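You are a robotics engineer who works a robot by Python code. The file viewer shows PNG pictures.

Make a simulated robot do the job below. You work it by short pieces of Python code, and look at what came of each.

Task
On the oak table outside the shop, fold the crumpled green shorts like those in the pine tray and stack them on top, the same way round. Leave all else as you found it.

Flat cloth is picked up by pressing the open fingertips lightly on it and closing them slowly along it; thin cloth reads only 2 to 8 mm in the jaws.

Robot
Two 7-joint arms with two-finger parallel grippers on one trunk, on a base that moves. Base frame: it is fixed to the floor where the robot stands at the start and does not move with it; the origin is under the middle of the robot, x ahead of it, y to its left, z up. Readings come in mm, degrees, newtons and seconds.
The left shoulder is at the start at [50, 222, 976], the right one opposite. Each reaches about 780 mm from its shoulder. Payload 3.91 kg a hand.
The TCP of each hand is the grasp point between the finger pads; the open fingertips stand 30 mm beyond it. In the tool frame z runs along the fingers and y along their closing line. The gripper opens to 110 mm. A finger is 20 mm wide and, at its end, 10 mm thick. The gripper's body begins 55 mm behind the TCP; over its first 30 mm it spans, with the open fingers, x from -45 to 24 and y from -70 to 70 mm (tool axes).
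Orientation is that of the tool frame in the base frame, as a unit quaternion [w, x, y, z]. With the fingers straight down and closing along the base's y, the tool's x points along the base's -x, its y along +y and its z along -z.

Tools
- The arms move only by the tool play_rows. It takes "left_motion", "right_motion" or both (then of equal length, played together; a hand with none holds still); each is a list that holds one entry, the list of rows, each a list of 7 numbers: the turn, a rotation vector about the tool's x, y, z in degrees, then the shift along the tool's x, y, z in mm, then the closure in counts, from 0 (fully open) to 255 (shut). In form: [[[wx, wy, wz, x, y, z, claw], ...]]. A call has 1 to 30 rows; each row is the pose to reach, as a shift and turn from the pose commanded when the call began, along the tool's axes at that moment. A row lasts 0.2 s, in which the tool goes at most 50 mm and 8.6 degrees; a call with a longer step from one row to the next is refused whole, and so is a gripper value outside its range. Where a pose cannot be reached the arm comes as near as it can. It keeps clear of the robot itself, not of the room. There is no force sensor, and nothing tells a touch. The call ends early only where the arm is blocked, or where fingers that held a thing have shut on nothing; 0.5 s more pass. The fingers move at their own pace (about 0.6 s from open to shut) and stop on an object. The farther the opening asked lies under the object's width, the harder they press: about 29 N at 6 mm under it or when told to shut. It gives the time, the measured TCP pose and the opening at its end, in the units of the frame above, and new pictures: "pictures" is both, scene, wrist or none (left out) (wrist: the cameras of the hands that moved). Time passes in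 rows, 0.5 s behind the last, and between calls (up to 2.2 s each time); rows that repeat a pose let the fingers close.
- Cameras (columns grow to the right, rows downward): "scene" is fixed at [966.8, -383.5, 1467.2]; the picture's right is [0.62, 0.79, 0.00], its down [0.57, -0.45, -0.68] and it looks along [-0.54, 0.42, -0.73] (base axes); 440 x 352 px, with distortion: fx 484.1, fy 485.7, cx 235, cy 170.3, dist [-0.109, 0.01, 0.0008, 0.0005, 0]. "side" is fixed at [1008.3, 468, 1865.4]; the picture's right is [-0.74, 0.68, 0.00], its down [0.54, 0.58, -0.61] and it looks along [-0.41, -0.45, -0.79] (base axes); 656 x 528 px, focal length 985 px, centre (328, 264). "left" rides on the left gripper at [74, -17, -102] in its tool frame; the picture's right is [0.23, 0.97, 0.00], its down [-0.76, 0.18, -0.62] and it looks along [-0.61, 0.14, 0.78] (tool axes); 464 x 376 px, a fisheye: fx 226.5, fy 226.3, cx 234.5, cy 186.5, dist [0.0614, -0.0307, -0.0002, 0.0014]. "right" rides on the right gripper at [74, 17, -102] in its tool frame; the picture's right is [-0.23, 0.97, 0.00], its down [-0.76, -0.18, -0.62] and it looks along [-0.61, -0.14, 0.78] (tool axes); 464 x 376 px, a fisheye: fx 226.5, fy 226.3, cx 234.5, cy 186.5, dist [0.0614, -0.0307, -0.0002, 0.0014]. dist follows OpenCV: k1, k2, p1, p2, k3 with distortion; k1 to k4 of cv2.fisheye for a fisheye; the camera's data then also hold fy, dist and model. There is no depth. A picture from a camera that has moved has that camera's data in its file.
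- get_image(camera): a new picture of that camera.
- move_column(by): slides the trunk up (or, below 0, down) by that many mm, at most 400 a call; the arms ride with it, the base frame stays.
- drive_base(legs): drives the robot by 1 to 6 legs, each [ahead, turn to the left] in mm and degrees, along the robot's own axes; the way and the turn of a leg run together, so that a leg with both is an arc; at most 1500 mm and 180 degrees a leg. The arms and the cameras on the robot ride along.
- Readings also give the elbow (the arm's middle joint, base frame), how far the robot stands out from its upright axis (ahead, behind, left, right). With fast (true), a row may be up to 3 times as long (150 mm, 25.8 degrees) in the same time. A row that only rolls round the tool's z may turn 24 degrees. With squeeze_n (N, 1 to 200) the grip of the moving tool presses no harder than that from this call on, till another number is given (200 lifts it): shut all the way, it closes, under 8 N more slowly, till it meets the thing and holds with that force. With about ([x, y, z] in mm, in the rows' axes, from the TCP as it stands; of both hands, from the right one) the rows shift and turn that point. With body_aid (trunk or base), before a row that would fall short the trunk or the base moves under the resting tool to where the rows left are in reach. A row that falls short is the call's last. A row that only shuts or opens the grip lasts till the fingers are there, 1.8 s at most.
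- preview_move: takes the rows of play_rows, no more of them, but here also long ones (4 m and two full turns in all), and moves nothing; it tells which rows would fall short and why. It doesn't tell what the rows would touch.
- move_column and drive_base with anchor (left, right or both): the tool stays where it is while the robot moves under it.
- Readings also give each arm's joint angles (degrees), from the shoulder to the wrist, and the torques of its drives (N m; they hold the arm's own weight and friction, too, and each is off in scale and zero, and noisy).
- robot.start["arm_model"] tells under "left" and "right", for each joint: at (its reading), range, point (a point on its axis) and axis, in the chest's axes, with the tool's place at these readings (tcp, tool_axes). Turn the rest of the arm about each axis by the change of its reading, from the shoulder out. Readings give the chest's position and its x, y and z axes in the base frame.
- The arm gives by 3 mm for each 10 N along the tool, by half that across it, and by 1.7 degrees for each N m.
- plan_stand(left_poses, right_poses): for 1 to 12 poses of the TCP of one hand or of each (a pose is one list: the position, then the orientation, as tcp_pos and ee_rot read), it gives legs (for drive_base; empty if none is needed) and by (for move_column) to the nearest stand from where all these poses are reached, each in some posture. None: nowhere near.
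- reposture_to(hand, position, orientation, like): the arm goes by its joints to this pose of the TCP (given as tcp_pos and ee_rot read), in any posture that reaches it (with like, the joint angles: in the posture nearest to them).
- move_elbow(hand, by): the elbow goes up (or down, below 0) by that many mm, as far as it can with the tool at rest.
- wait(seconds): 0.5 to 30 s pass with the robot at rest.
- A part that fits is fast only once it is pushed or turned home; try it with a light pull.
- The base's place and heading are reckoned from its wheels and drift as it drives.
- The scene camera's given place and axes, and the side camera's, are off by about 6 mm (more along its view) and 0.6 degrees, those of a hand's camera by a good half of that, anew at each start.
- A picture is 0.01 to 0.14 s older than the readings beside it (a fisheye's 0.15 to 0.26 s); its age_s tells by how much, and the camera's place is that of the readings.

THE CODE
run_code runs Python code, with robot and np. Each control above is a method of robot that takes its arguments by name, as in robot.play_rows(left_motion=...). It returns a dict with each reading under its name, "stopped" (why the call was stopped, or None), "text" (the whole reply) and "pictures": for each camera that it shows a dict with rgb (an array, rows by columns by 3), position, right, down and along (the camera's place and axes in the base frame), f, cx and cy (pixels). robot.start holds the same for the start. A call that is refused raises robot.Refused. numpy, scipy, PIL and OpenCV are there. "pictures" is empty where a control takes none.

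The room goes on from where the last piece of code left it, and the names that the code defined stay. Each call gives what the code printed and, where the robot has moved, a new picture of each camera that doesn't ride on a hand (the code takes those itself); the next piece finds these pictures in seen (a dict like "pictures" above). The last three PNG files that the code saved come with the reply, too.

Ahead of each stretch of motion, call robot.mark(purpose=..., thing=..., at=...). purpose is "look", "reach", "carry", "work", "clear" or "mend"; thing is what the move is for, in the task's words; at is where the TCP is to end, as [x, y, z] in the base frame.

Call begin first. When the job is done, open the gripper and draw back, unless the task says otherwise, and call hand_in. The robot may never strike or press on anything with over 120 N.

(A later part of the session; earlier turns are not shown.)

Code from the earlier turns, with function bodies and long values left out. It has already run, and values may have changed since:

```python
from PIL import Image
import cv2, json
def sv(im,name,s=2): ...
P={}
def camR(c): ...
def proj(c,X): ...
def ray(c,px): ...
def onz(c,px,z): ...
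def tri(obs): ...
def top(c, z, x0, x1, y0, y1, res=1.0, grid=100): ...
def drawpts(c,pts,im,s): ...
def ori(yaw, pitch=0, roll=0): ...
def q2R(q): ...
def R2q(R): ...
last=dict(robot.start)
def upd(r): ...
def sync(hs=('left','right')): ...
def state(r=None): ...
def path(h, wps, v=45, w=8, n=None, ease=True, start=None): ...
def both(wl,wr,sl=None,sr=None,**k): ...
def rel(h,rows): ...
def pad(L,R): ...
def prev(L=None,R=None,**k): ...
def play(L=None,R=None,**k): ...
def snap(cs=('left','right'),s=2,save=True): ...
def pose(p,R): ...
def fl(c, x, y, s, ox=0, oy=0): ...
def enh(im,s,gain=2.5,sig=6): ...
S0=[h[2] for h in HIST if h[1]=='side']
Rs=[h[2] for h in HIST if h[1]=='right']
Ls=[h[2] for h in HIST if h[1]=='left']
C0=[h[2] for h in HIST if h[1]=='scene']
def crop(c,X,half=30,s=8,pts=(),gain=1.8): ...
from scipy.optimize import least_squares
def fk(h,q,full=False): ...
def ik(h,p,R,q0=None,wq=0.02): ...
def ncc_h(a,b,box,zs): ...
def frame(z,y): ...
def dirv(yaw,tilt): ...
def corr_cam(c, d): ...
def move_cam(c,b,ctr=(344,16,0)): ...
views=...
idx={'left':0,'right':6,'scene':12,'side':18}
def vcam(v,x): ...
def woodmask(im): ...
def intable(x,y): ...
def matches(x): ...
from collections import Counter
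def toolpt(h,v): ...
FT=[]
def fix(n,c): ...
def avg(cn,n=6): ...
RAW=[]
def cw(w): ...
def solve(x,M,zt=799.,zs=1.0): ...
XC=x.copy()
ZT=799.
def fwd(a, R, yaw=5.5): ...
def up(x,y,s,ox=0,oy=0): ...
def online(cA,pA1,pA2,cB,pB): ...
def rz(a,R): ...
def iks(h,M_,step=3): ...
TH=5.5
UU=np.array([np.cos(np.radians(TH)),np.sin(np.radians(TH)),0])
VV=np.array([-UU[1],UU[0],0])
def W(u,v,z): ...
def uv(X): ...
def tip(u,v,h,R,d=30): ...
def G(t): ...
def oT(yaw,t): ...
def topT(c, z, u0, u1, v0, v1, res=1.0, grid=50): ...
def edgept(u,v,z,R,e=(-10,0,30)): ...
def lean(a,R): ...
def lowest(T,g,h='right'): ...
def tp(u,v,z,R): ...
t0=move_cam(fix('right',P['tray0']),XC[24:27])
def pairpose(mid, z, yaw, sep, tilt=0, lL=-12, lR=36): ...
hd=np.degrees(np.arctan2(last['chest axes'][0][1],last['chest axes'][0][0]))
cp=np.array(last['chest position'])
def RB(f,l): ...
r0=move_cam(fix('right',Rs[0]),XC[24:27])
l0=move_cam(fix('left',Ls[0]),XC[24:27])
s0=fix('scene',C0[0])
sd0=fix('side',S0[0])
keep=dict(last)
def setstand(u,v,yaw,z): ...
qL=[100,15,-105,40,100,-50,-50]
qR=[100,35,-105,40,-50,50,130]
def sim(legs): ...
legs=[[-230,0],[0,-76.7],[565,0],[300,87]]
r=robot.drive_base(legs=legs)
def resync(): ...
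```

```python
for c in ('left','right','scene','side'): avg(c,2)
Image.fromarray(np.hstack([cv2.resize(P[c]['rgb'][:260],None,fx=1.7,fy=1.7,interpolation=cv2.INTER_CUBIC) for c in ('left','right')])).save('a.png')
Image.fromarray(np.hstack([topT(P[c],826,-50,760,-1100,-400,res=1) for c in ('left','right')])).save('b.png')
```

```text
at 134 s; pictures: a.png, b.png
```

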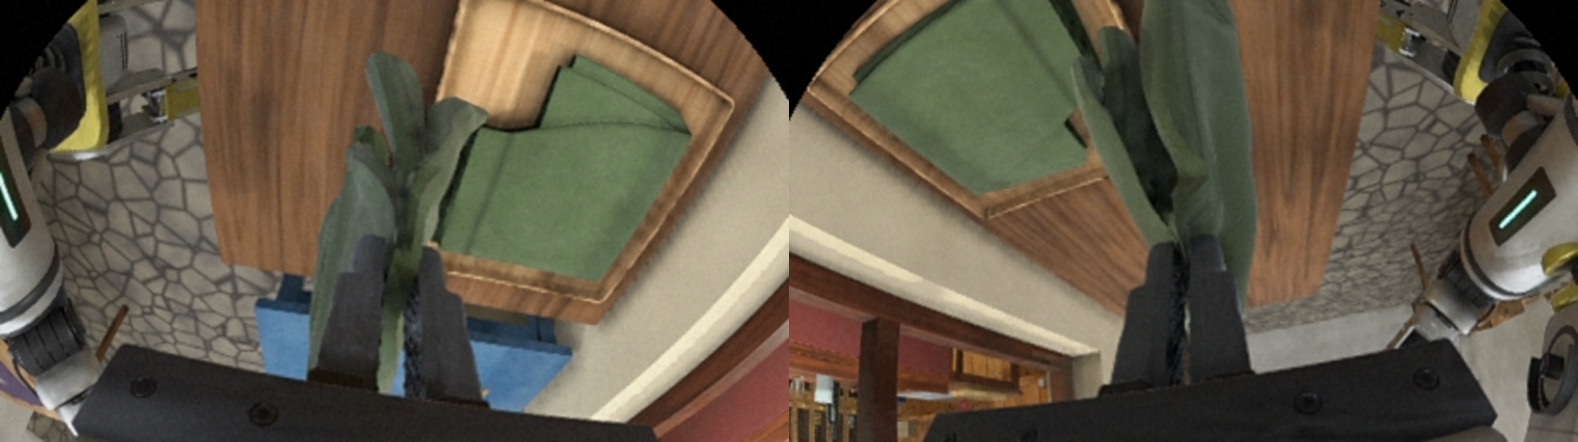

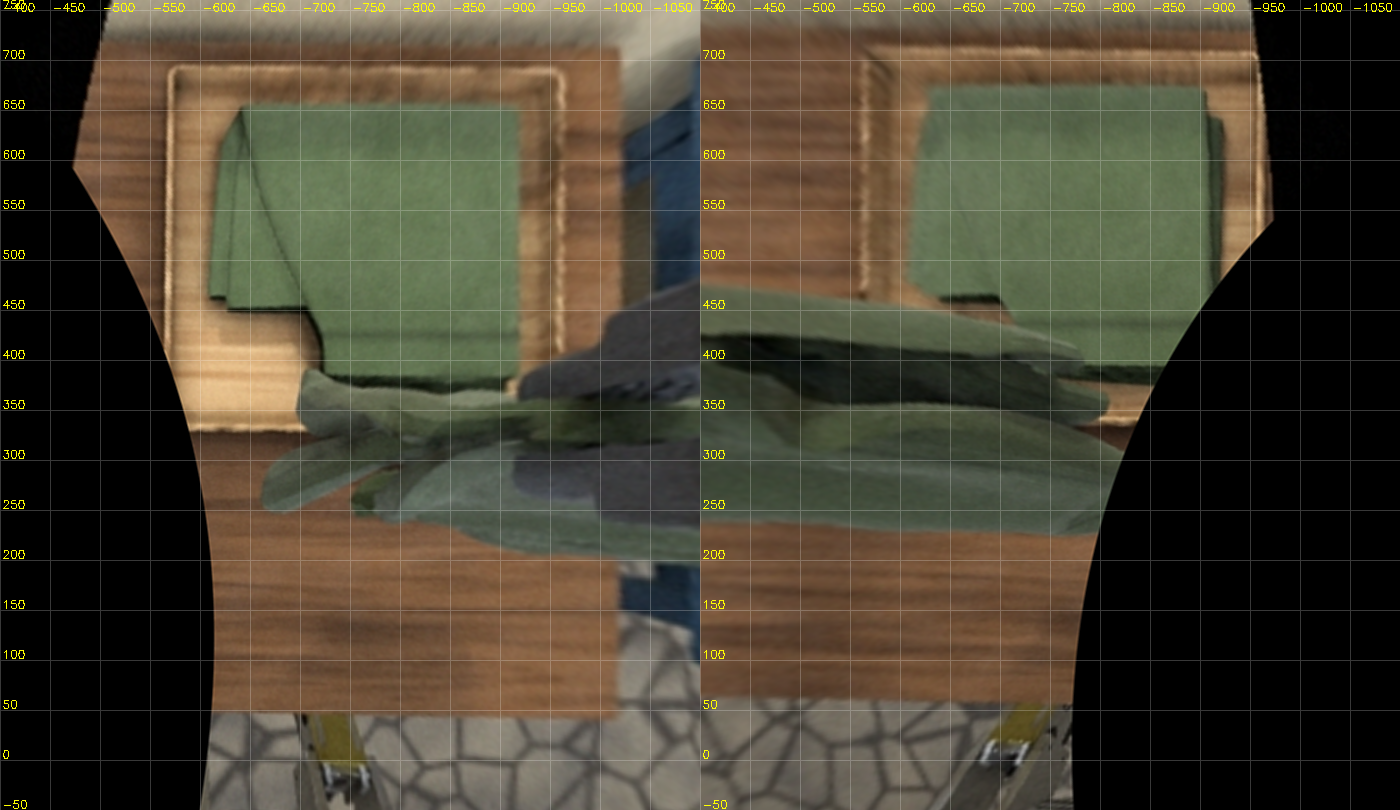

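```python
import time
seenT=set(); V2=[]
for t,n,c in RAW:
    if n in('left','right') and (t,n) not in seenT and t in(58.6,63.2,67.9,70.7,83.8,87.3,90.8,94.1,99.0,102.5,107.8,116.5,132.8,17.9,44.9):
        seenT.add((t,n)); V2.append((n,c,1 if t<65 else (2 if t<125 else 3)))
views2=[(n,c,0 if not mv else 1) for n,c,mv in views]+V2+[('side',[c for t,n,c in RAW if n=='side'][-1],0),('scene',[c for t,n,c in RAW if n=='scene'][-1],0)]
print(len(views2))
def vcam2(v,x):
    n,c,st=v; o=corr_cam(c,x[idx[n]:idx[n]+6])
    if st==0: o=move_cam(o,x[24:27])
    if st==2: o=move_cam(o,x[28:31])
    if st==3: o=move_cam(o,x[31:34],ctr=(424,-698,0))
    return o
def matches2(x,S=10):
    z=x[27]; cams=[vcam2(v,x) for v in views2]; B=(-10,730,-1040,420); RES=1.5
    T=[topT(c,z,*B,res=RES,grid=0) for c in cams]
    Ms=[cv2.boxFilter(cv2.erode(woodmask(t).astype(np.uint8),np.ones((9,9))).astype(np.float32),-1,(60,60)) for t in T]
    G=[]
    for t in T:
        g=np.log(t.astype(np.float32).mean(2)+5); G.append(cv2.GaussianBlur(g,(0,0),1.5)-cv2.GaussianBlur(g,(0,0),7))
    out=[]; h=26
    for r in range(h+S+8,T[0].shape[0]-h-S-8,34):
      for cc in range(h+S+8,T[0].shape[1]-h-S-8,40):
        u_,v_=B[1]-r*RES,B[3]-cc*RES
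        if v_<-500 and u_>260: continue
        X=W(u_,v_,z)
        ok=[i for i in range(len(T)) if Ms[i][r,cc]>.995 and (cams[i]['position'][2]-z)/np.linalg.norm(cams[i]['position']-X)>.45]
        for a_ in range(len(ok)):
          for b_ in range(a_+1,len(ok)):
            i,j=ok[a_],ok[b_]
            if np.linalg.norm(cams[i]['position']-cams[j]['position'])<20: continue
            m=cv2.matchTemplate(G[j][r-h-S:r+h+S,cc-h-S:cc+h+S],G[i][r-h:r+h,cc-h:cc+h],cv2.TM_CCOEFF_NORMED)
            a,b=np.unravel_index(m.argmax(),m.shape)
            if m.max()<.75 or not(0<a<2*S and 0<b<2*S): continue
            g=np.array([m[a+1,b]-m[a-1,b],m[a,b+1]-m[a,b-1]])/2
            H=-np.array([[m[a+1,b]+m[a-1,b]-2*m[a,b],(m[a+1,b+1]+m[a-1,b-1]-m[a+1,b-1]-m[a-1,b+1])/4],[0,m[a,b+1]+m[a,b-1]-2*m[a,b]]]); H[1,0]=H[0,1]
            if np.linalg.eigvalsh(H).min()<=1e-4: continue
            d=np.array([a-S,b-S])+np.clip(np.linalg.solve(H,g),-1,1)
            Y=W(u_-d[0]*RES,v_-d[1]*RES,z)
            Wm=np.linalg.cholesky(H/H.max()).T@np.array([UU[:2],VV[:2]])
            out.append((i,j,camR(cams[i])@((X-cams[i]['position'])/np.linalg.norm(X-cams[i]['position'])),camR(cams[j])@((Y-cams[j]['position'])/np.linalg.norm(Y-cams[j]['position'])),Wm))
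    return out
sig2=np.r_[[.4]*3,[3]*3,[.4]*3,[3]*3,[.5]*3,[5,5,9],[.5]*3,[5,5,9],5,5,.5,1.0,4,4,.5,40,40,2]
def solve2(x,M):
    I=np.array([m[0] for m in M]); J=np.array([m[1] for m in M]); A=np.array([m[2] for m in M]); B=np.array([m[3] for m in M]); Wm=np.array([m[4] for m in M])
    x0=np.zeros(34); x0[27]=799
    def f(x):
        cams=[vcam2(v,x) for v in views2]; Rm=np.array([camR(c) for c in cams]); Pp=np.array([c['position'] for c in cams])
        def hit(I,A):
            d=np.einsum('ni,nij->nj',A,Rm[I]); return (Pp[I]+d*((x[27]-Pp[I][:,2])/d[:,2])[:,None])[:,:2]
        e=np.einsum('nij,nj->ni',Wm,hit(I,A)-hit(J,B)).ravel()/1.5
        e=np.sign(e)*np.sqrt(np.log1p(e*e))*.5
        ft=np.concatenate([proj(corr_cam(c,x[idx[h]:idx[h]+6]),X)[0]-px for h,c,X,px in FT])/1.0
        return np.r_[e,ft,(x-x0)/sig2]
    s=least_squares(f,x); return s.x,np.median(abs(s.fun[:-50]))*3
x2=np.r_[XC,0,0,0,-33,0,0]; t_=time.time()
for it in range(4):
    M2=matches2(x2); x2,e=solve2(x2,M2); print(len(M2),round(e,2),round(time.time()-t_))
print(x2[:24].reshape(4,6).round(2),x2[24:].round(2))
print(Counter(max(views2[m[0]][2],views2[m[1]][2]) for m in M2))
```

```text
39
1437 0.4 5
1764 0.41 9
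1762 0.42 13
1766 0.42 16
[[ 0.34  0.17 -0.14  1.52  0.45  2.47]
 [ 0.41 -0.02 -0.34  0.7   1.46 -1.33]
 [ 0.16  0.34  0.4   1.31 -2.37  0.73]
 [-0.35 -0.3   0.89 -3.01  2.66 -3.12]] [-13.53  -1.33   0.39 801.48  -0.25   1.81  -0.31 -34.92  -2.05   0.61]
Counter({2: 1259, 1: 338, 3: 121, 0: 48})
at 134 s; pictures: none, as the robot has not moved
```

```python
XC=x2[:28].copy(); ZT=801.
for c in ('left','right'): avg(c,6)
lc,rc=P['left'],P['right']
Image.fromarray(np.hstack([topT(P[c],835,300,740,-1000,-540,res=.6,grid=20) for c in ('left','right')])).save('b.png')
for z in (825,830,835,840):
    print(z,[uv(onz(lc,p_,z)).round()[:2].tolist() for p_ in [(406.3,78),(352.5,163.5)]],[uv(onz(rc,p_,z)).round()[:2].tolist() for p_ in [(112.5,112.5),(35.5,56)]])
Image.fromarray(np.hstack([crop(lc,W(655,-780,835),half=65,s=5),crop(rc,W(655,-780,835),half=65,s=5)])).save('a.png')
```

```text
825 [[660.0, -634.0], [662.0, -908.0]] [[655.0, -636.0], [664.0, -904.0]]
830 [[656.0, -634.0], [657.0, -904.0]] [[650.0, -641.0], [659.0, -905.0]]
835 [[652.0, -633.0], [653.0, -900.0]] [[645.0, -646.0], [654.0, -907.0]]
840 [[647.0, -632.0], [649.0, -896.0]] [[640.0, -651.0], [649.0, -908.0]]
at 134 s; pictures: b.png, a.png
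```

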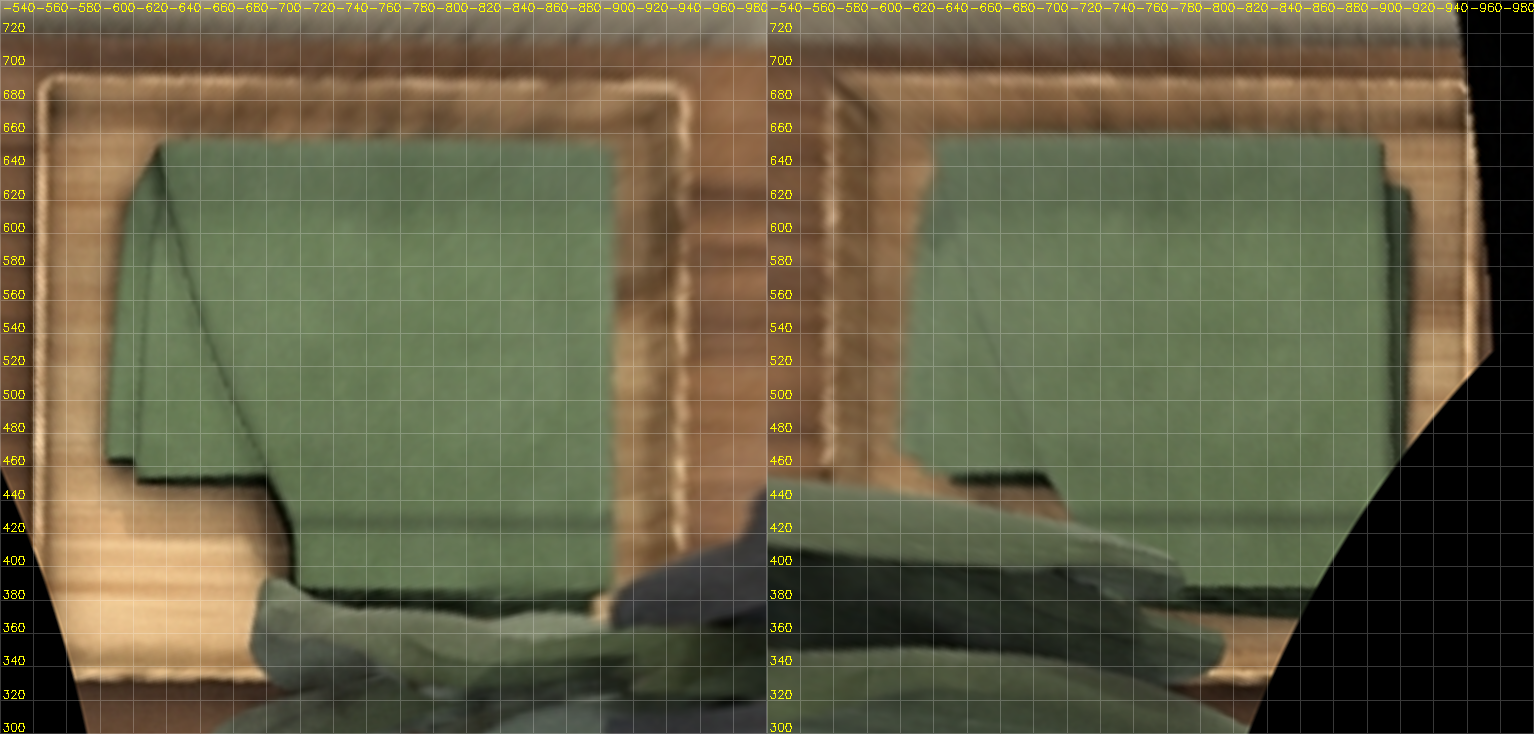

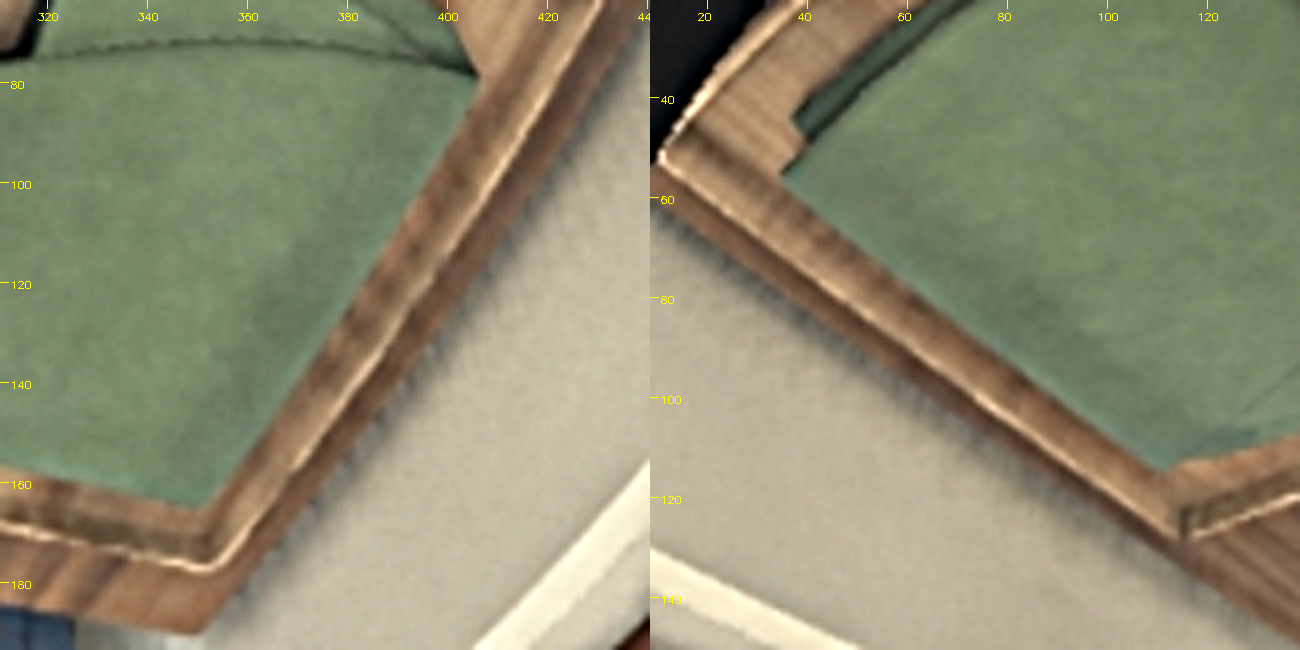

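```python
def raw(n,t): return [c for t_,n_,c in RAW if n_==n and abs(t_-t)<.05][-1]
def fixB(n,t):
    o=corr_cam(raw(n,t),XC[idx[n]:idx[n]+6])
    return move_cam(o,XC[24:27]) if n in('scene','side') else move_cam(o,x2[28:31])
hs,hc,hl,hr=fixB('side',116.5),fixB('scene',116.5),fixB('left',116.5),fixB('right',116.5)
a_=np.radians(-6.75); Fw=np.array([np.cos(a_),np.sin(a_),0]); Lf=np.array([-np.sin(a_),np.cos(a_),0])
tipR=np.array([759.5,-223.1,1178.])+rz(-12.25,lean(36,ori(TH-270))).apply([10,0,30])
def relh(X): d=X-tipR; return np.array([d@Fw,d@Lf,d[2]]).round()
for lab,obs in [('top leg inner hem',[(hc,up(682,823,2.5)),(hs,up(127,660,3,0,60)),(hr,up(1085-789,55,1.7))]),
 ('top leg outer hem',[(hc,up(1086,585,2.5)),(hs,up(452,1170,3,0,60)),(hl,up(484,111,1.7))]),
 ('low leg outer hem',[(hs,up(690,1135,3,0,60)),(hl,up(378,49,1.7))]),
 ('waist corner',[(hs,up(597,915,3,0,60)),(hl,up(345,150,1.7))]),
 ('waist at centre fold',[(hc,up(565,785,2.5)),(hr,up(1195-789,-8,1.7))])]:
    X,e=tri(obs); print(lab,relh(X),e)
for d in (230,245,260,275):
    print(d,relh(onz(hc,up(565,785,2.5),tipR[2]-d)),relh(onz(hc,up(610,808,2.5),tipR[2]-d)),relh(onz(hl,up(345,150,1.7),tipR[2]-d)),relh(onz(hl,up(352,130,1.7),tipR[2]-d)))
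Image.fromarray(np.hstack([enh(P['left']['rgb'][10:200,150:320],4,gain=2),enh(P['right']['rgb'][0:190,140:310],4,gain=2)])).save('a.png')
```

```text
top leg inner hem [  44.    5. -145.] [np.float64(3.8), np.float64(2.0), np.float64(2.9)]
top leg outer hem [  49.  245. -155.] [np.float64(0.6), np.float64(0.9), np.float64(0.3)]
low leg outer hem [ -33.  259. -202.] [np.float64(1.9), np.float64(1.5)]
waist corner [ -42.  187. -161.] [np.float64(0.4), np.float64(0.3)]
waist at centre fold [ -27.   -1. -203.] [np.float64(11.9), np.float64(11.4)]
230 [ -29.   -6. -230.] [  -7.    7. -230.] [ -48.  151. -230.] [ -44.  174. -230.]
245 [ -35.   -2. -245.] [ -13.   11. -245.] [ -49.  144. -245.] [ -46.  167. -245.]
260 [ -42.    2. -260.] [ -19.   15. -260.] [ -51.  136. -260.] [ -47.  160. -260.]
275 [ -49.    5. -275.] [ -25.   19. -275.] [ -52.  128. -275.] [ -48.  154. -275.]
at 134 s; pictures: a.png
```

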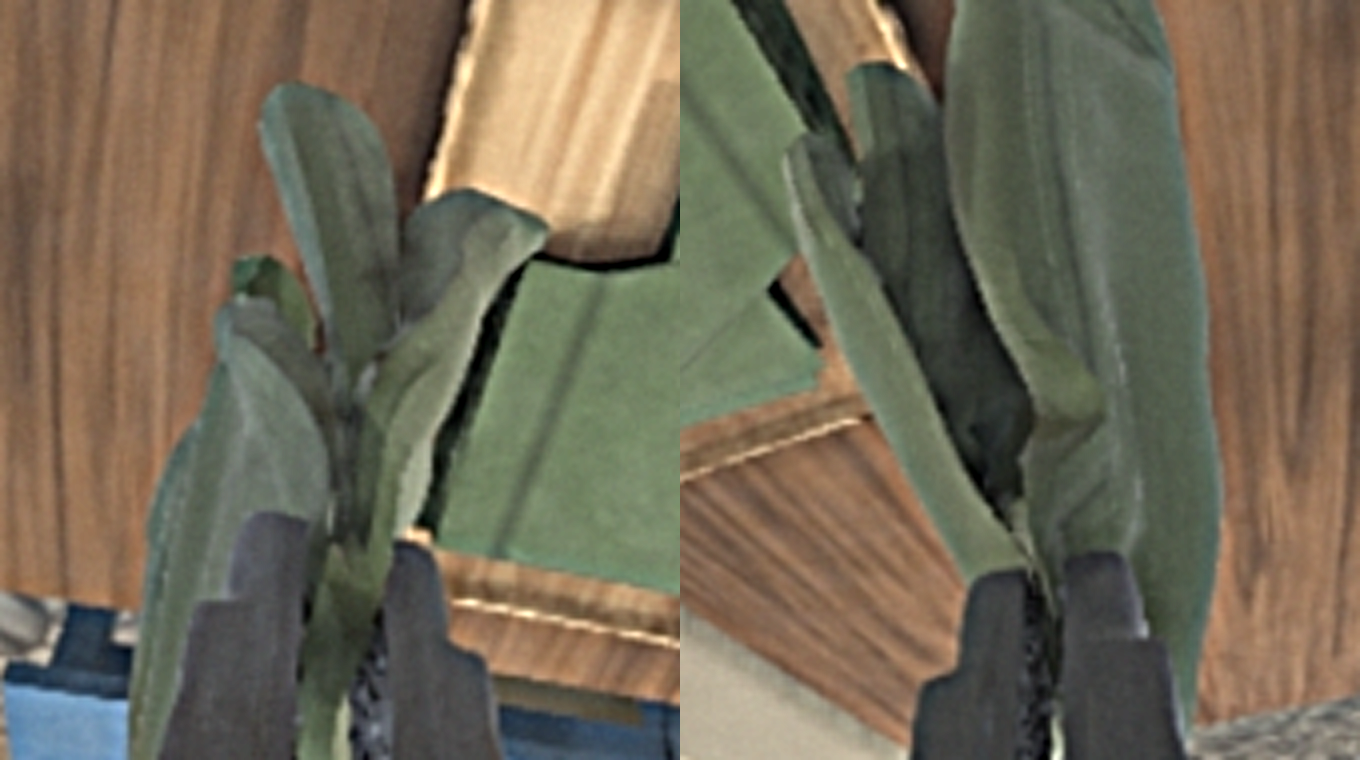

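```python
robot.mark(purpose='carry',thing='folded green shorts onto the stack in the pine tray',at=W(615,-665,880).round().tolist())
r=robot.drive_base(legs=[[45,0]]); upd(r); print(r['stopped']); sync(); state(); print(uv(last['chest position']))
for c in ('left','right'): avg(c,3)
Image.fromarray(np.hstack([topT(P[c],833,300,740,-1000,-540,res=.6,grid=20) for c in ('left','right')])).save('b.png')
```

```text
None
t 135.3 stopped None base [470.8, -693.3, 2.1] chest [468.5, -696.1, 1077.1]
  left [ 895.5 -624.8 1181. ] err [0. 0. 0.] 0.0 w 9.8 q [127.7, 21.0, -90.5, 73.1, 127.9, -101.3, -29.8] elb [732.0, -376.0, 1251.0]
  right [ 904.5 -868.9 1178. ] err [0. 0. 0.] 0.0 w 4.3 q [132.0, 50.2, -102.1, 83.6, -36.8, 90.1, 131.9] elb [690.0, -1126.0, 1212.0]
[ -85.133058   -691.12214726 1077.1       ]
at 137 s; pictures: scene, side, b.png
```

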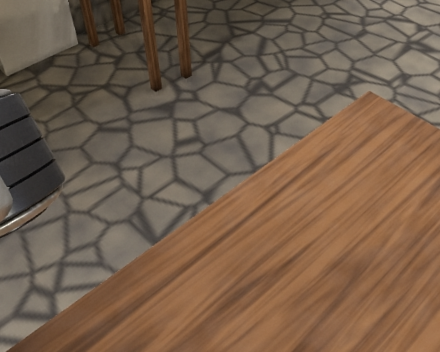

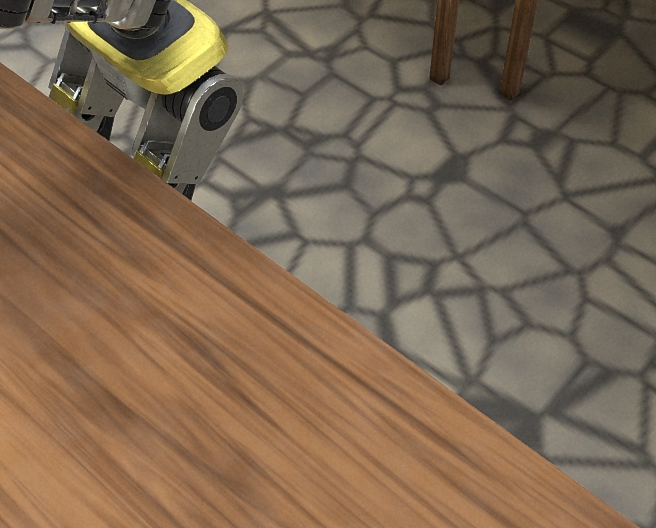

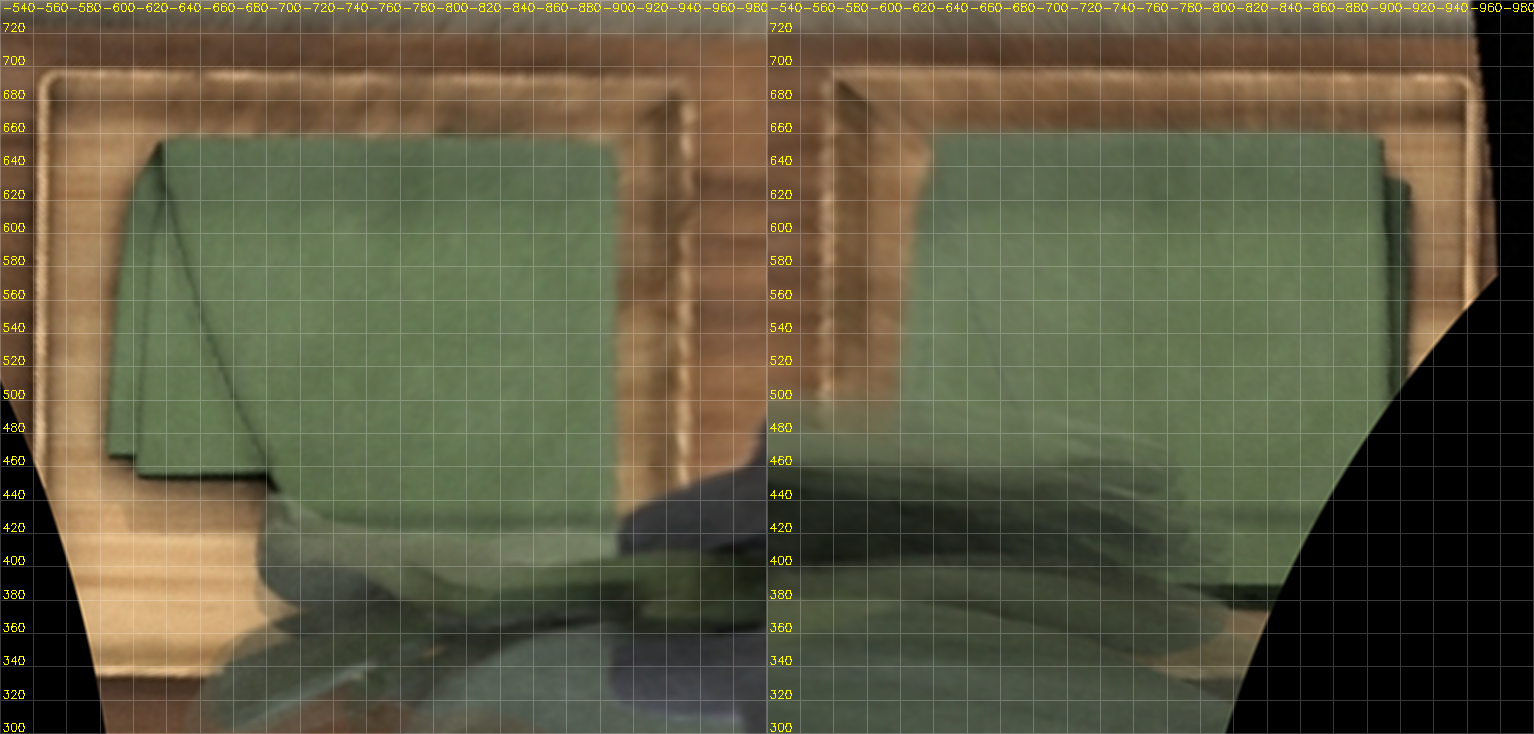

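```python
ZS=833.
lay=[(340,250,-6,36),(352,195,-10,36),(392,152,-10,36),(450,143,-4,36),(505,133,8,35),(558,92,24,33),(600,54,35,31),(634,23,41,30)]
ws=[pairpose(W(u,-782,0),ZS+h,TH,241,t,lL=-12,lR=lr) for u,h,t,lr in lay]
L,R=both([w[0] for w in ws],[w[1] for w in ws],v=23,w=5)
print(len(L)); ex=pairpose(W(655,-782,0),ZS+40,TH,241,46,lR=30)
r=prev(L+[(ex[0][0],ex[0][1],255)],R+[(ex[1][0],ex[1][1],255)]); iks('left',L,5); iks('right',R,5)
print(lowest(*ws[-1][0],'left'),lowest(*ws[-1][1]))
print([int(np.linalg.norm(a[0]+a[1].apply([10,0,30])-b[0]-b[1].apply([10,0,30]))) for a,b in zip(L,R)])
```

```text
22
preview 23 rows: every row is in reach
left [ 894. -626. 1170.] [ 127.   22.  -91.   75.  128. -100.  -28.] 0.0
left [ 906. -628. 1060.] [116.  24. -96.  82. 127. -92. -26.] 0.0
left [ 997. -619. 1008.] [ 108.   16. -100.   62.  119.  -88.  -41.] 0.0
left [1080. -611.  969.] [ 106.   16. -105.   63.  102.  -66.  -43.] 0.0
left [1154. -604.  888.] [  96.   12. -113.   57.   81.  -40.  -35.] 0.0
left [1161. -603.  880.] [  95.   11. -114.   54.   80.  -38.  -35.] 0.0
right [ 906. -871. 1167.] [ 131.   51. -103.   84.  -37.   90.  131.] 0.0
right [ 930. -874. 1058.] [ 118.   50. -107.   83.  -37.   87.  123.] 0.0
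right [1021. -865. 1007.] [ 108.   37. -107.   60.  -39.   84.  108.] 0.0
right [1104. -856.  968.] [ 101.   33. -105.   54.  -47.   64.   93.] 0.0
right [1177. -847.  887.] [  87.   26. -100.   42.  -49.   42.   73.] 0.0
right [1185. -846.  879.] [ 85.  24. -99.  39. -48.  41.  70.] 0.0
(131, 70) (106, 59)
[238, 239, 240, 241, 241, 241, 241, 241, 241, 241, 241, 241, 241, 241, 241, 241, 241, 240, 240, 240, 240, 240]
at 140 s; pictures: scene, side
```

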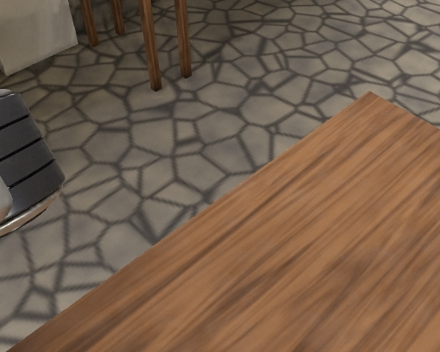

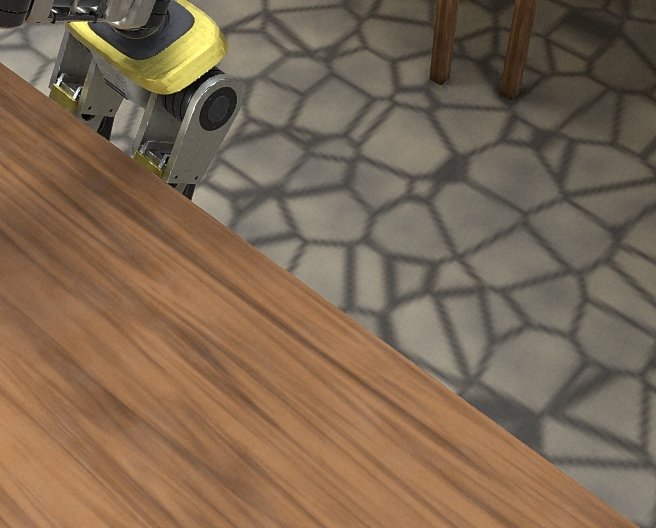

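```python
lay=[(340,250,-6,36),(352,195,-10,36),(392,152,-10,36),(450,143,-4,36),(510,130,4,35)]
ws=[pairpose(W(u,-782,0),ZS+h,TH,241,t,lL=-12,lR=lr) for u,h,t,lr in lay]
L,R=both([w[0] for w in ws],[w[1] for w in ws],v=23,w=5)
r=prev(L,R)
if 'every row is in reach' in r['text']:
    play(L,R)
    for c in ('left','right'): avg(c,2)
    sv(P['left']['rgb'][:250],'a.png',3); sv(P['right']['rgb'][:250],'b.png',3)
```

```text
preview 14 rows: every row is in reach
["left joints allow a turn about the tool's z of: [120.0, -230.0]", "right joints allow a turn about the tool's z of: [80.0, -270.0]"]
t 146.3 stopped None base [471.1, -693.3, 2.1] chest [468.5, -696.0, 1077.8]
  left [1056.  -613.6  994.9] err [-0.2 -0.3  0.6] 0.4 w 9.8 q [105.4, 10.9, -100.4, 49.4, 112.7, -83.4, -49.8] elb [795.0, -424.0, 1153.0]
  right [1079.6 -858.3  993.9] err [-0.3  0.3  0.7] 0.2 w 4.3 q [102.3, 28.0, -103.9, 42.8, -42.7, 83.0, 97.9] elb [798.0, -1029.0, 1131.0]
at 146 s; pictures: scene, side, a.png, b.png
```

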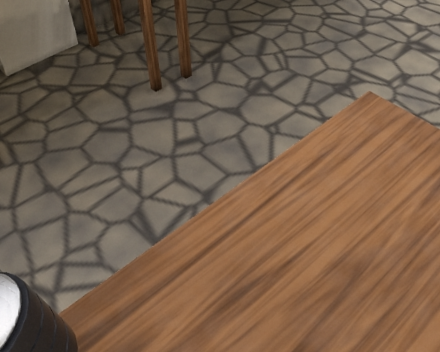

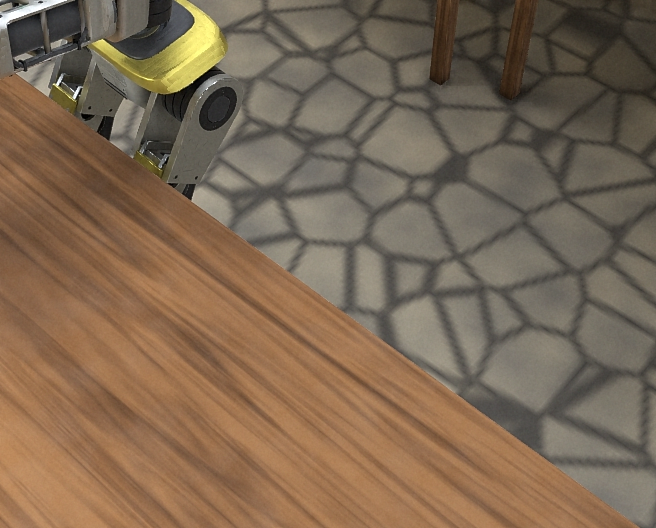

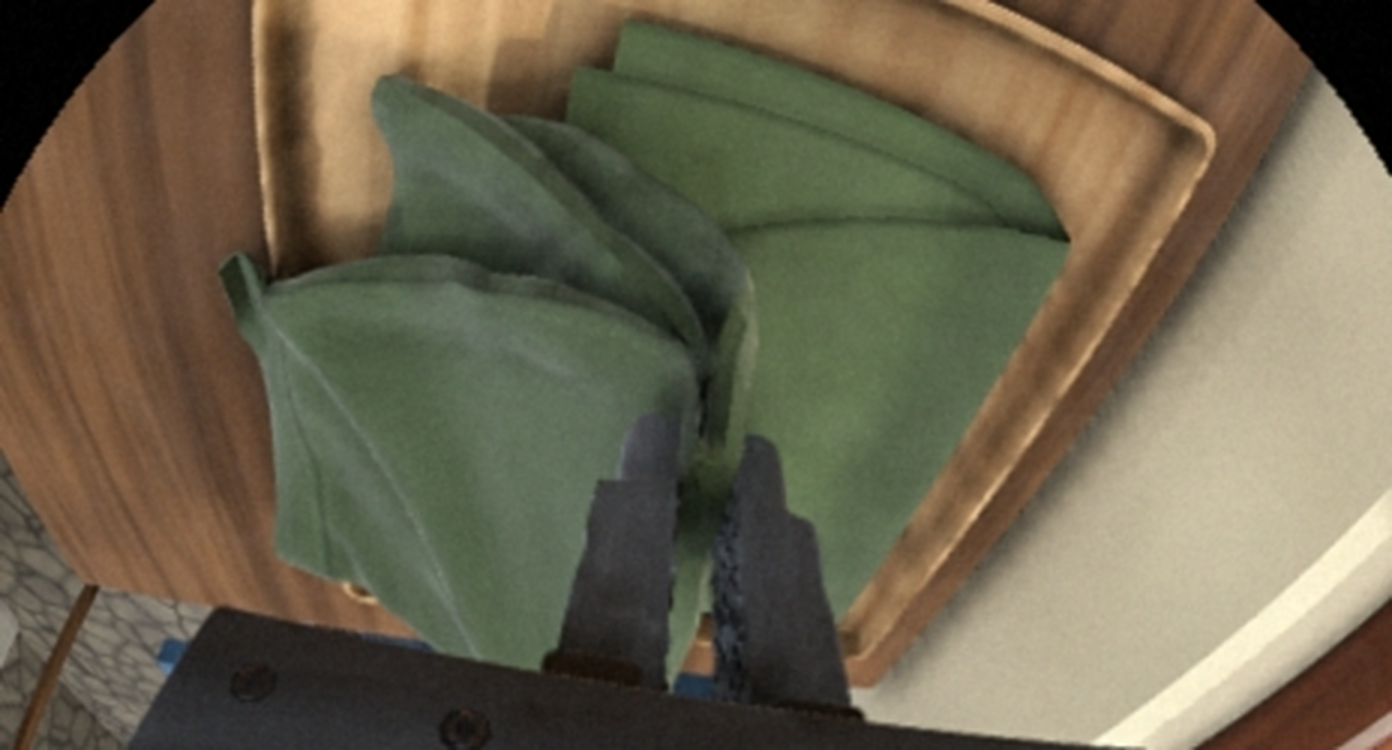

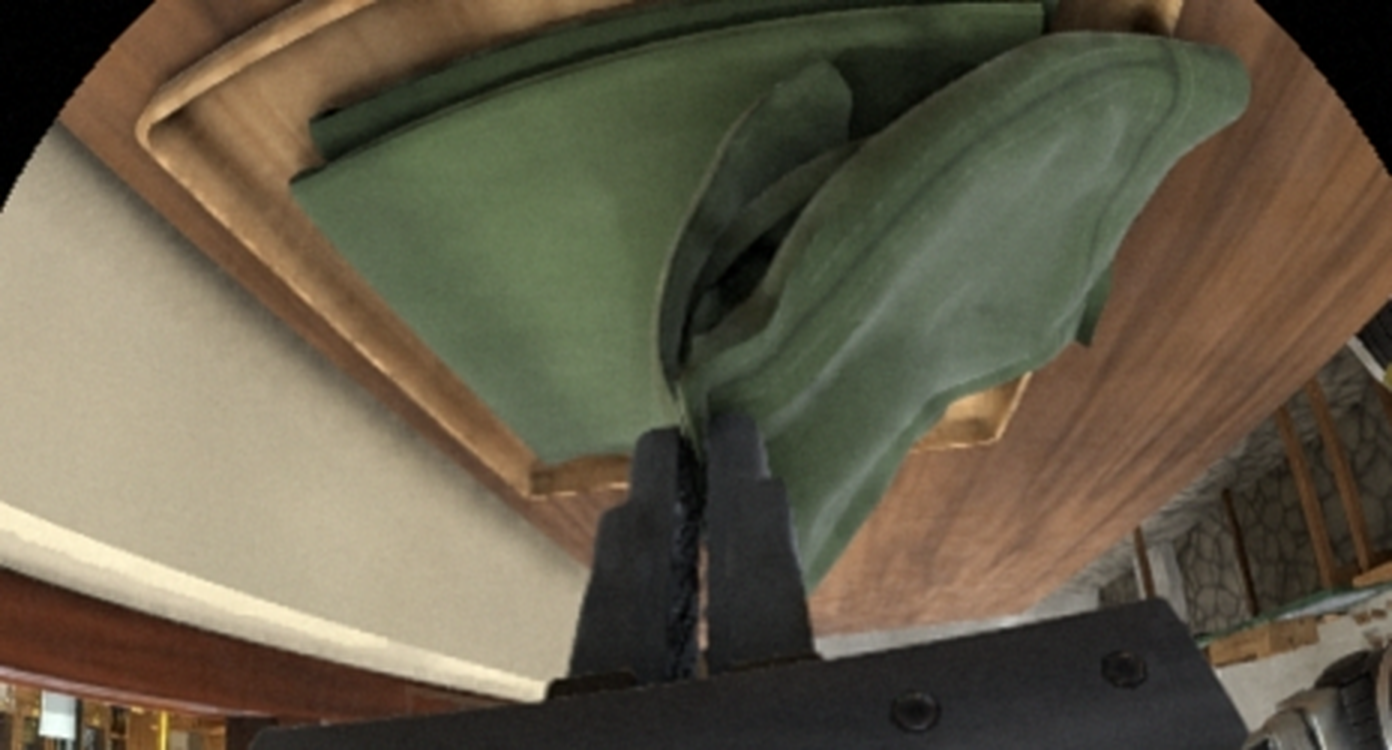

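```python
lc,rc=P['left'],P['right']
for z in (840,855):
    print(z,'L',[uv(onz(lc,up(*p_,3),z)).round()[:2].tolist() for p_ in [(230,258),(378,78),(510,115),(278,555)]],'R',[uv(onz(rc,up(*p_,3),z)).round()[:2].tolist() for p_ in [(1245,80),(1180,40),(830,62),(1088,345)]])
print(uv(tri([(lc,up(225,265,3)),(rc,up(1088,345,3))])[0]).round(),uv(tri([(lc,up(278,555,3)),(rc,up(1247,85,3))])[0]).round())
Image.fromarray(np.hstack([topT(P[c],840,280,720,-1000,-540,res=.6,grid=20) for c in ('left','right')])).save('b.png')
```

```text
840 L [[324.0, -703.0], [393.0, -629.0], [440.0, -640.0], [303.0, -899.0]] R [[306.0, -897.0], [340.0, -911.0], [460.0, -901.0], [321.0, -715.0]]
855 L [[334.0, -695.0], [399.0, -626.0], [443.0, -635.0], [314.0, -878.0]] R [[320.0, -908.0], [352.0, -920.0], [462.0, -911.0], [334.0, -739.0]]
[ 318. -709.  836.] [ 305. -896.  842.]
at 146 s; pictures: b.png
```

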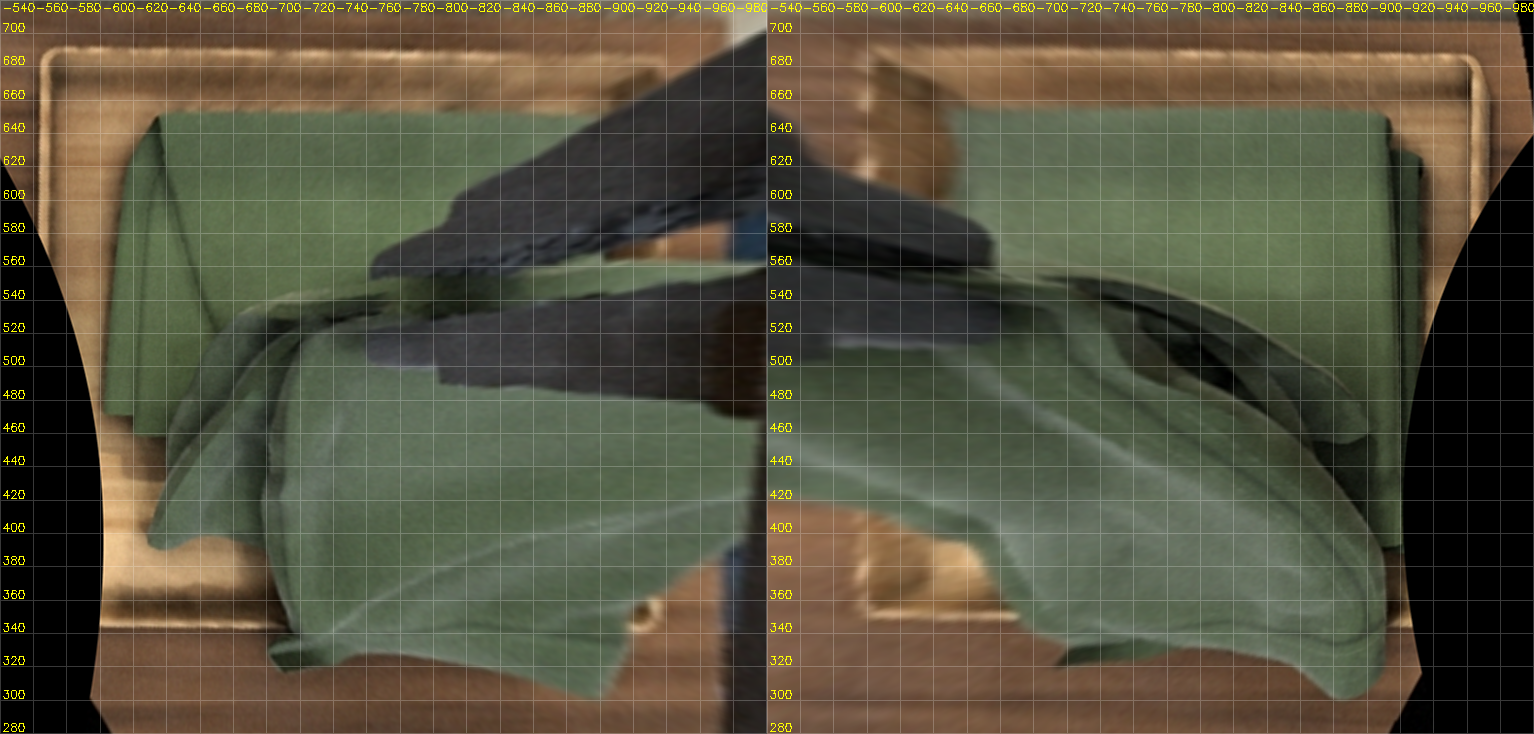

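```python
lay=[(560,90,19,33),(602,53,30,31),(637,22,37,30)]
ws=[pairpose(W(u,-783,0),ZS+h,TH,241,t,lL=-12,lR=lr) for u,h,t,lr in lay]
L,R=both([w[0] for w in ws],[w[1] for w in ws],v=23,w=5)
r=prev(L,R); iks('right',R,9)
if 'every row is in reach' in r['text']:
    play(L,R)
    for c in ('left','right'): avg(c,3)
    Image.fromarray(np.vstack([cv2.resize(P[c]['rgb'][:250],None,fx=2.4,fy=2.4,interpolation=cv2.INTER_CUBIC) for c in ('left','right')])).save('a.png')
    Image.fromarray(np.hstack([topT(P[c],845,340,740,-1000,-540,res=.6,grid=20) for c in ('left','right')])).save('b.png')
```

```text
preview 9 rows: every row is in reach
right [1086. -858.  988.] [ 102.   28. -104.   44.  -44.   80.   97.] 0.0
right [1190. -846.  880.] [ 85.  19. -97.  27. -47.  49.  68.] 0.0
["left joints allow a turn about the tool's z of: [120.0, -210.0]", "right joints allow a turn about the tool's z of: [110.0, -240.0]"]
t 148.7 stopped None base [471.0, -693.3, 2.1] chest [467.6, -696.2, 1077.1]
  left [1164.8 -604.2  881.5] err [-1.3 -0.5  1.4] 0.4 w 9.8 q [93.0, 9.1, -110.3, 47.5, 87.6, -42.0, -44.9] elb [805.0, -433.0, 1086.0]
  right [1188.4 -847.2  881.7] err [-1.3 -0.8  2. ] 0.4 w 4.7 q [85.1, 19.0, -96.7, 27.4, -47.8, 49.6, 68.4] elb [816.0, -984.0, 1050.0]
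at 149 s; pictures: scene, side, a.png, b.png
```

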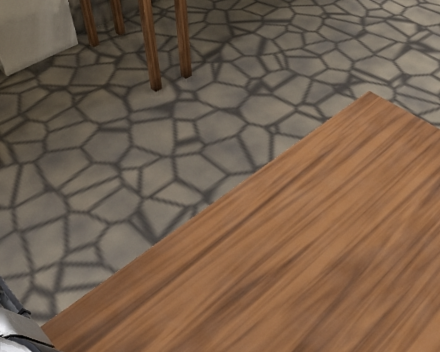

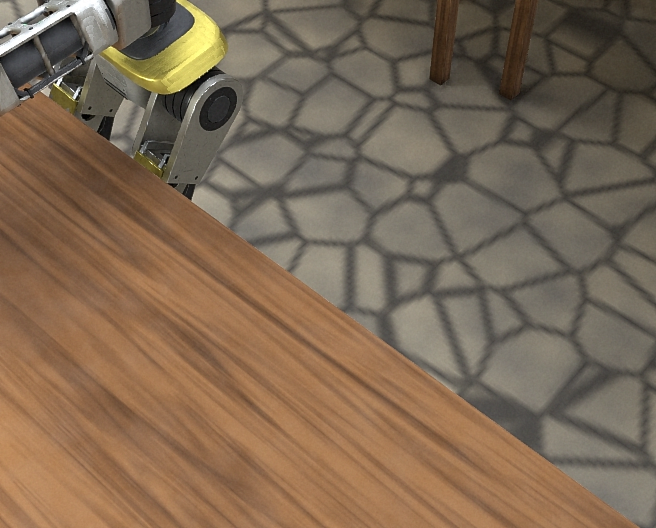

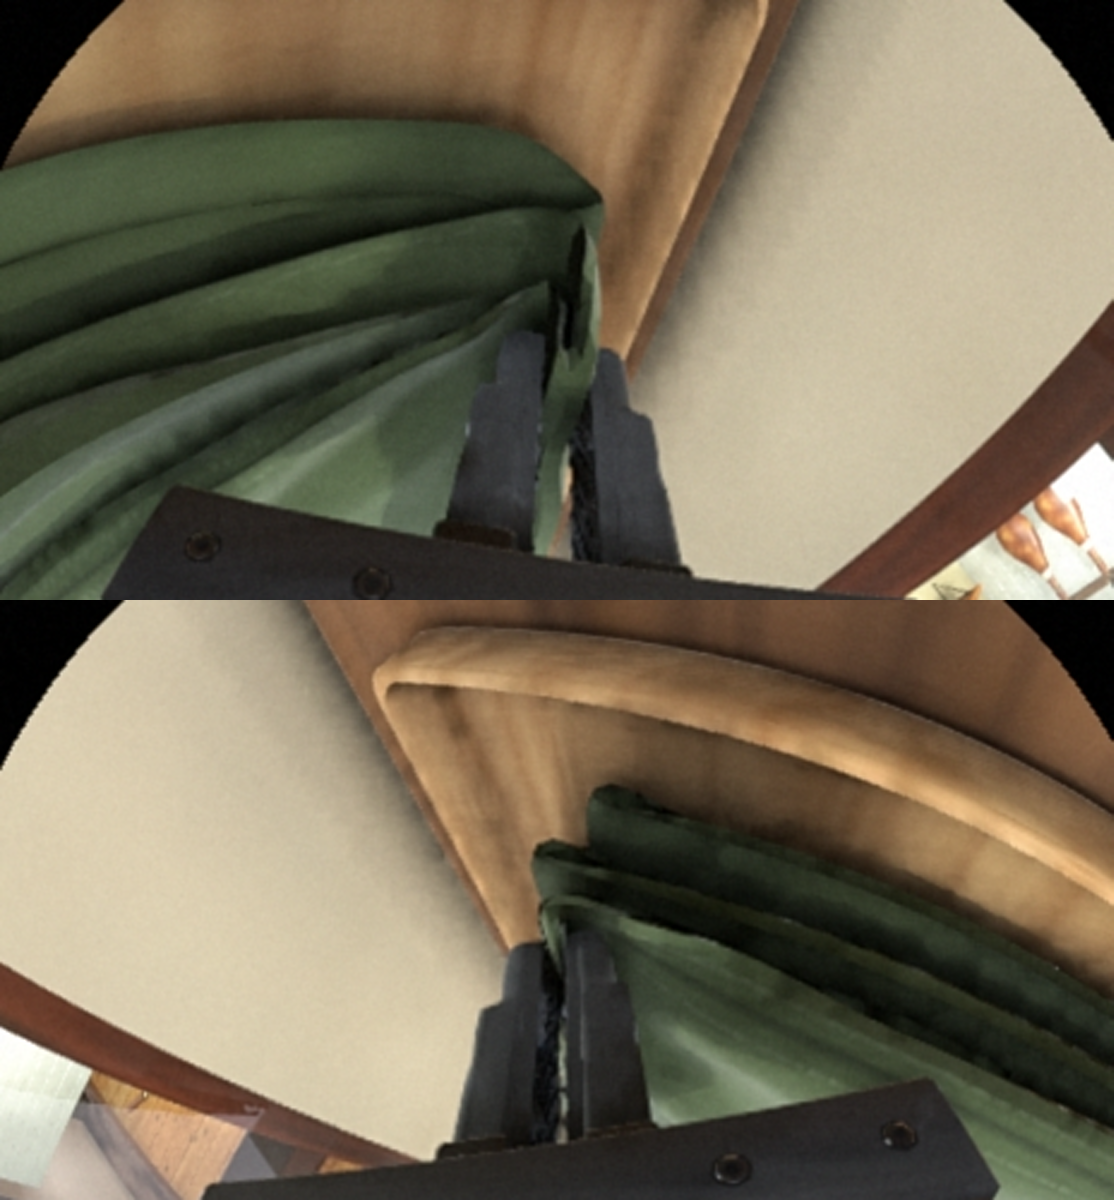

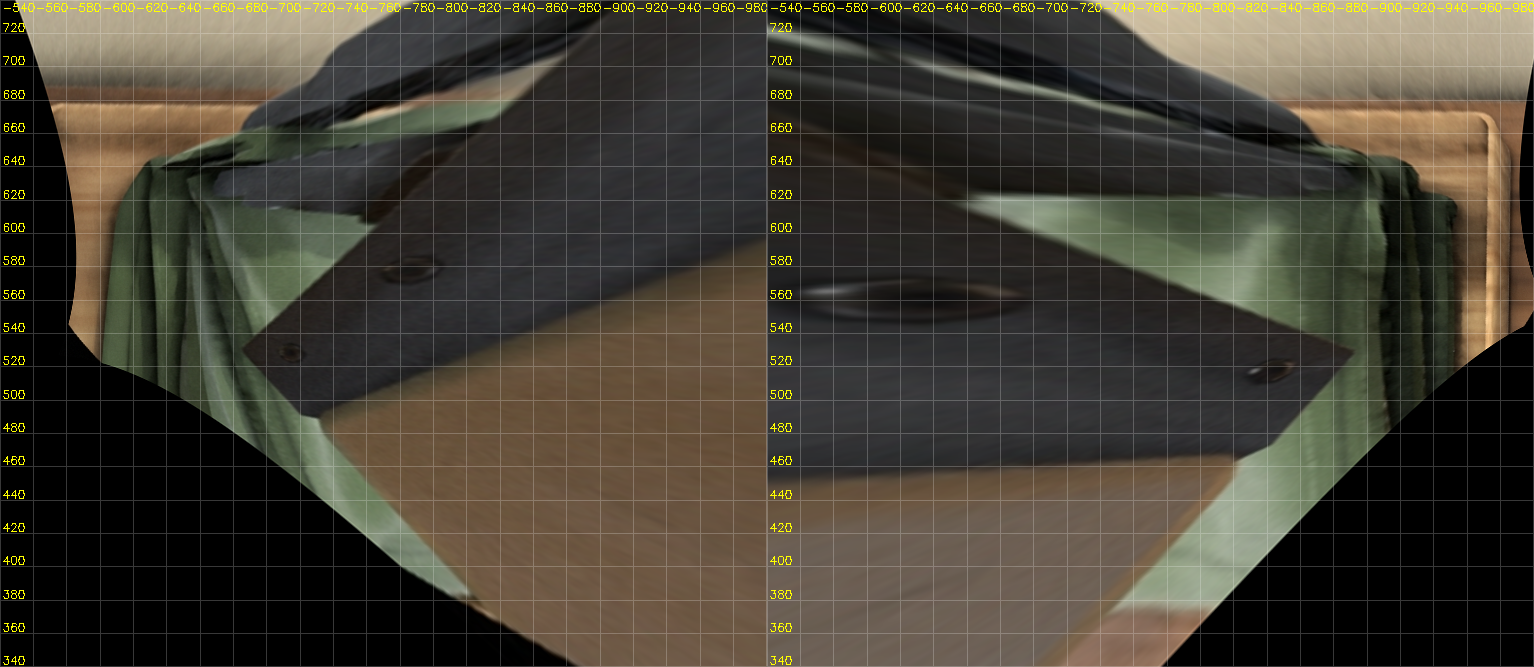

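```python
def pp(u,h,t,sep=241,lL=-12,lR=30): return pairpose(W(u,-783,0),ZS+h,TH,sep,t,lL=lL,lR=lR)
a0=pp(637,25,37); a1=pp(638,34,38)
ws=[pp(664,40,47,lR=27),pp(664,75,48,lR=26),pp(600,170,30,300,-10,20),pp(505,250,4,380,-6,10)]
sl=(a1[0][0],a1[0][1],cw(36)); sr=(a1[1][0],a1[1][1],cw(32))
L1,R1=both([ws[0][0]+(cw(36),),ws[1][0]+(cw(40),)],[ws[0][1]+(cw(32),),ws[1][1]+(cw(40),)],sl=sl,sr=sr,v=16,w=4,ease=False)
L2,R2=both([ws[2][0]+(cw(80),),ws[3][0]+(0,)],[ws[2][1]+(cw(80),),ws[3][1]+(0,)],sl=L1[-1],sr=R1[-1],v=40)
L=[(a0[0][0],a0[0][1],cw(22)),sl]+L1+L2; R=[(a0[1][0],a0[1][1],cw(18)),sr]+R1+R2
r=prev(L,R); iks('right',R,2)
if 'every row is in reach' in r['text']:
    robot.mark(purpose='clear',thing='green shorts on the stack',at=L[-1][0].round().tolist())
    play(L,R)
    for c in ('left','right'): avg(c,6)
    Image.fromarray(np.vstack([cv2.resize(P[c]['rgb'][:230],None,fx=2.6,fy=2.6,interpolation=cv2.INTER_CUBIC) for c in ('left','right')])).save('a.png')
    Image.fromarray(np.hstack([topT(P[c],850,300,740,-1000,-540,res=.6,grid=20) for c in ('left','right')])).save('b.png')
```

```text
preview 15 rows: every row is in reach
right [1190. -846.  883.] [ 85.  19. -97.  27. -48.  50.  68.] 0.0
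right [1202. -844.  892.] [ 85.  18. -96.  26. -48.  46.  66.] 0.0
right [1212. -842.  896.] [ 85.  20. -97.  31. -50.  38.  66.] 0.0
right [1212. -842.  929.] [ 89.  22. -99.  36. -52.  37.  72.] 0.0
right [1188. -856.  980.] [  99.   25. -106.   42.  -55.   47.   86.] 0.0
right [1153. -876. 1037.] [ 109.   24. -109.   41.  -55.   65.   94.] 0.0
right [1113. -898. 1085.] [ 114.   18. -112.   27.  -54.   89.   94.] 0.0
right [1080. -916. 1114.] [ 114.    9. -114.    8.  -56.  107.   88.] 2.3
["left joints allow a turn about the tool's z of: [110.0, -240.0]", "right joints allow a turn about the tool's z of: [0.0, 0.0]"]
t 153.7 stopped None base [471.0, -693.3, 2.1] chest [468.4, -696.1, 1076.5]
  left [1044.7 -549.1 1113.8] err [-0.3 -0.2 -0. ] 0.4 w 110.0 q [116.8, 9.2, -100.6, 35.4, 113.7, -101.7, -59.2] elb [775.0, -434.0, 1207.0]
  right [1077.3 -915.5 1114.6] err [-3.   0.2  0.4] 0.3 w 110.0 q [114.3, 12.4, -102.6, 15.0, -66.4, 106.7, 92.2] elb [799.0, -951.0, 1194.0]
at 154 s; pictures: scene, side, a.png, b.png
```

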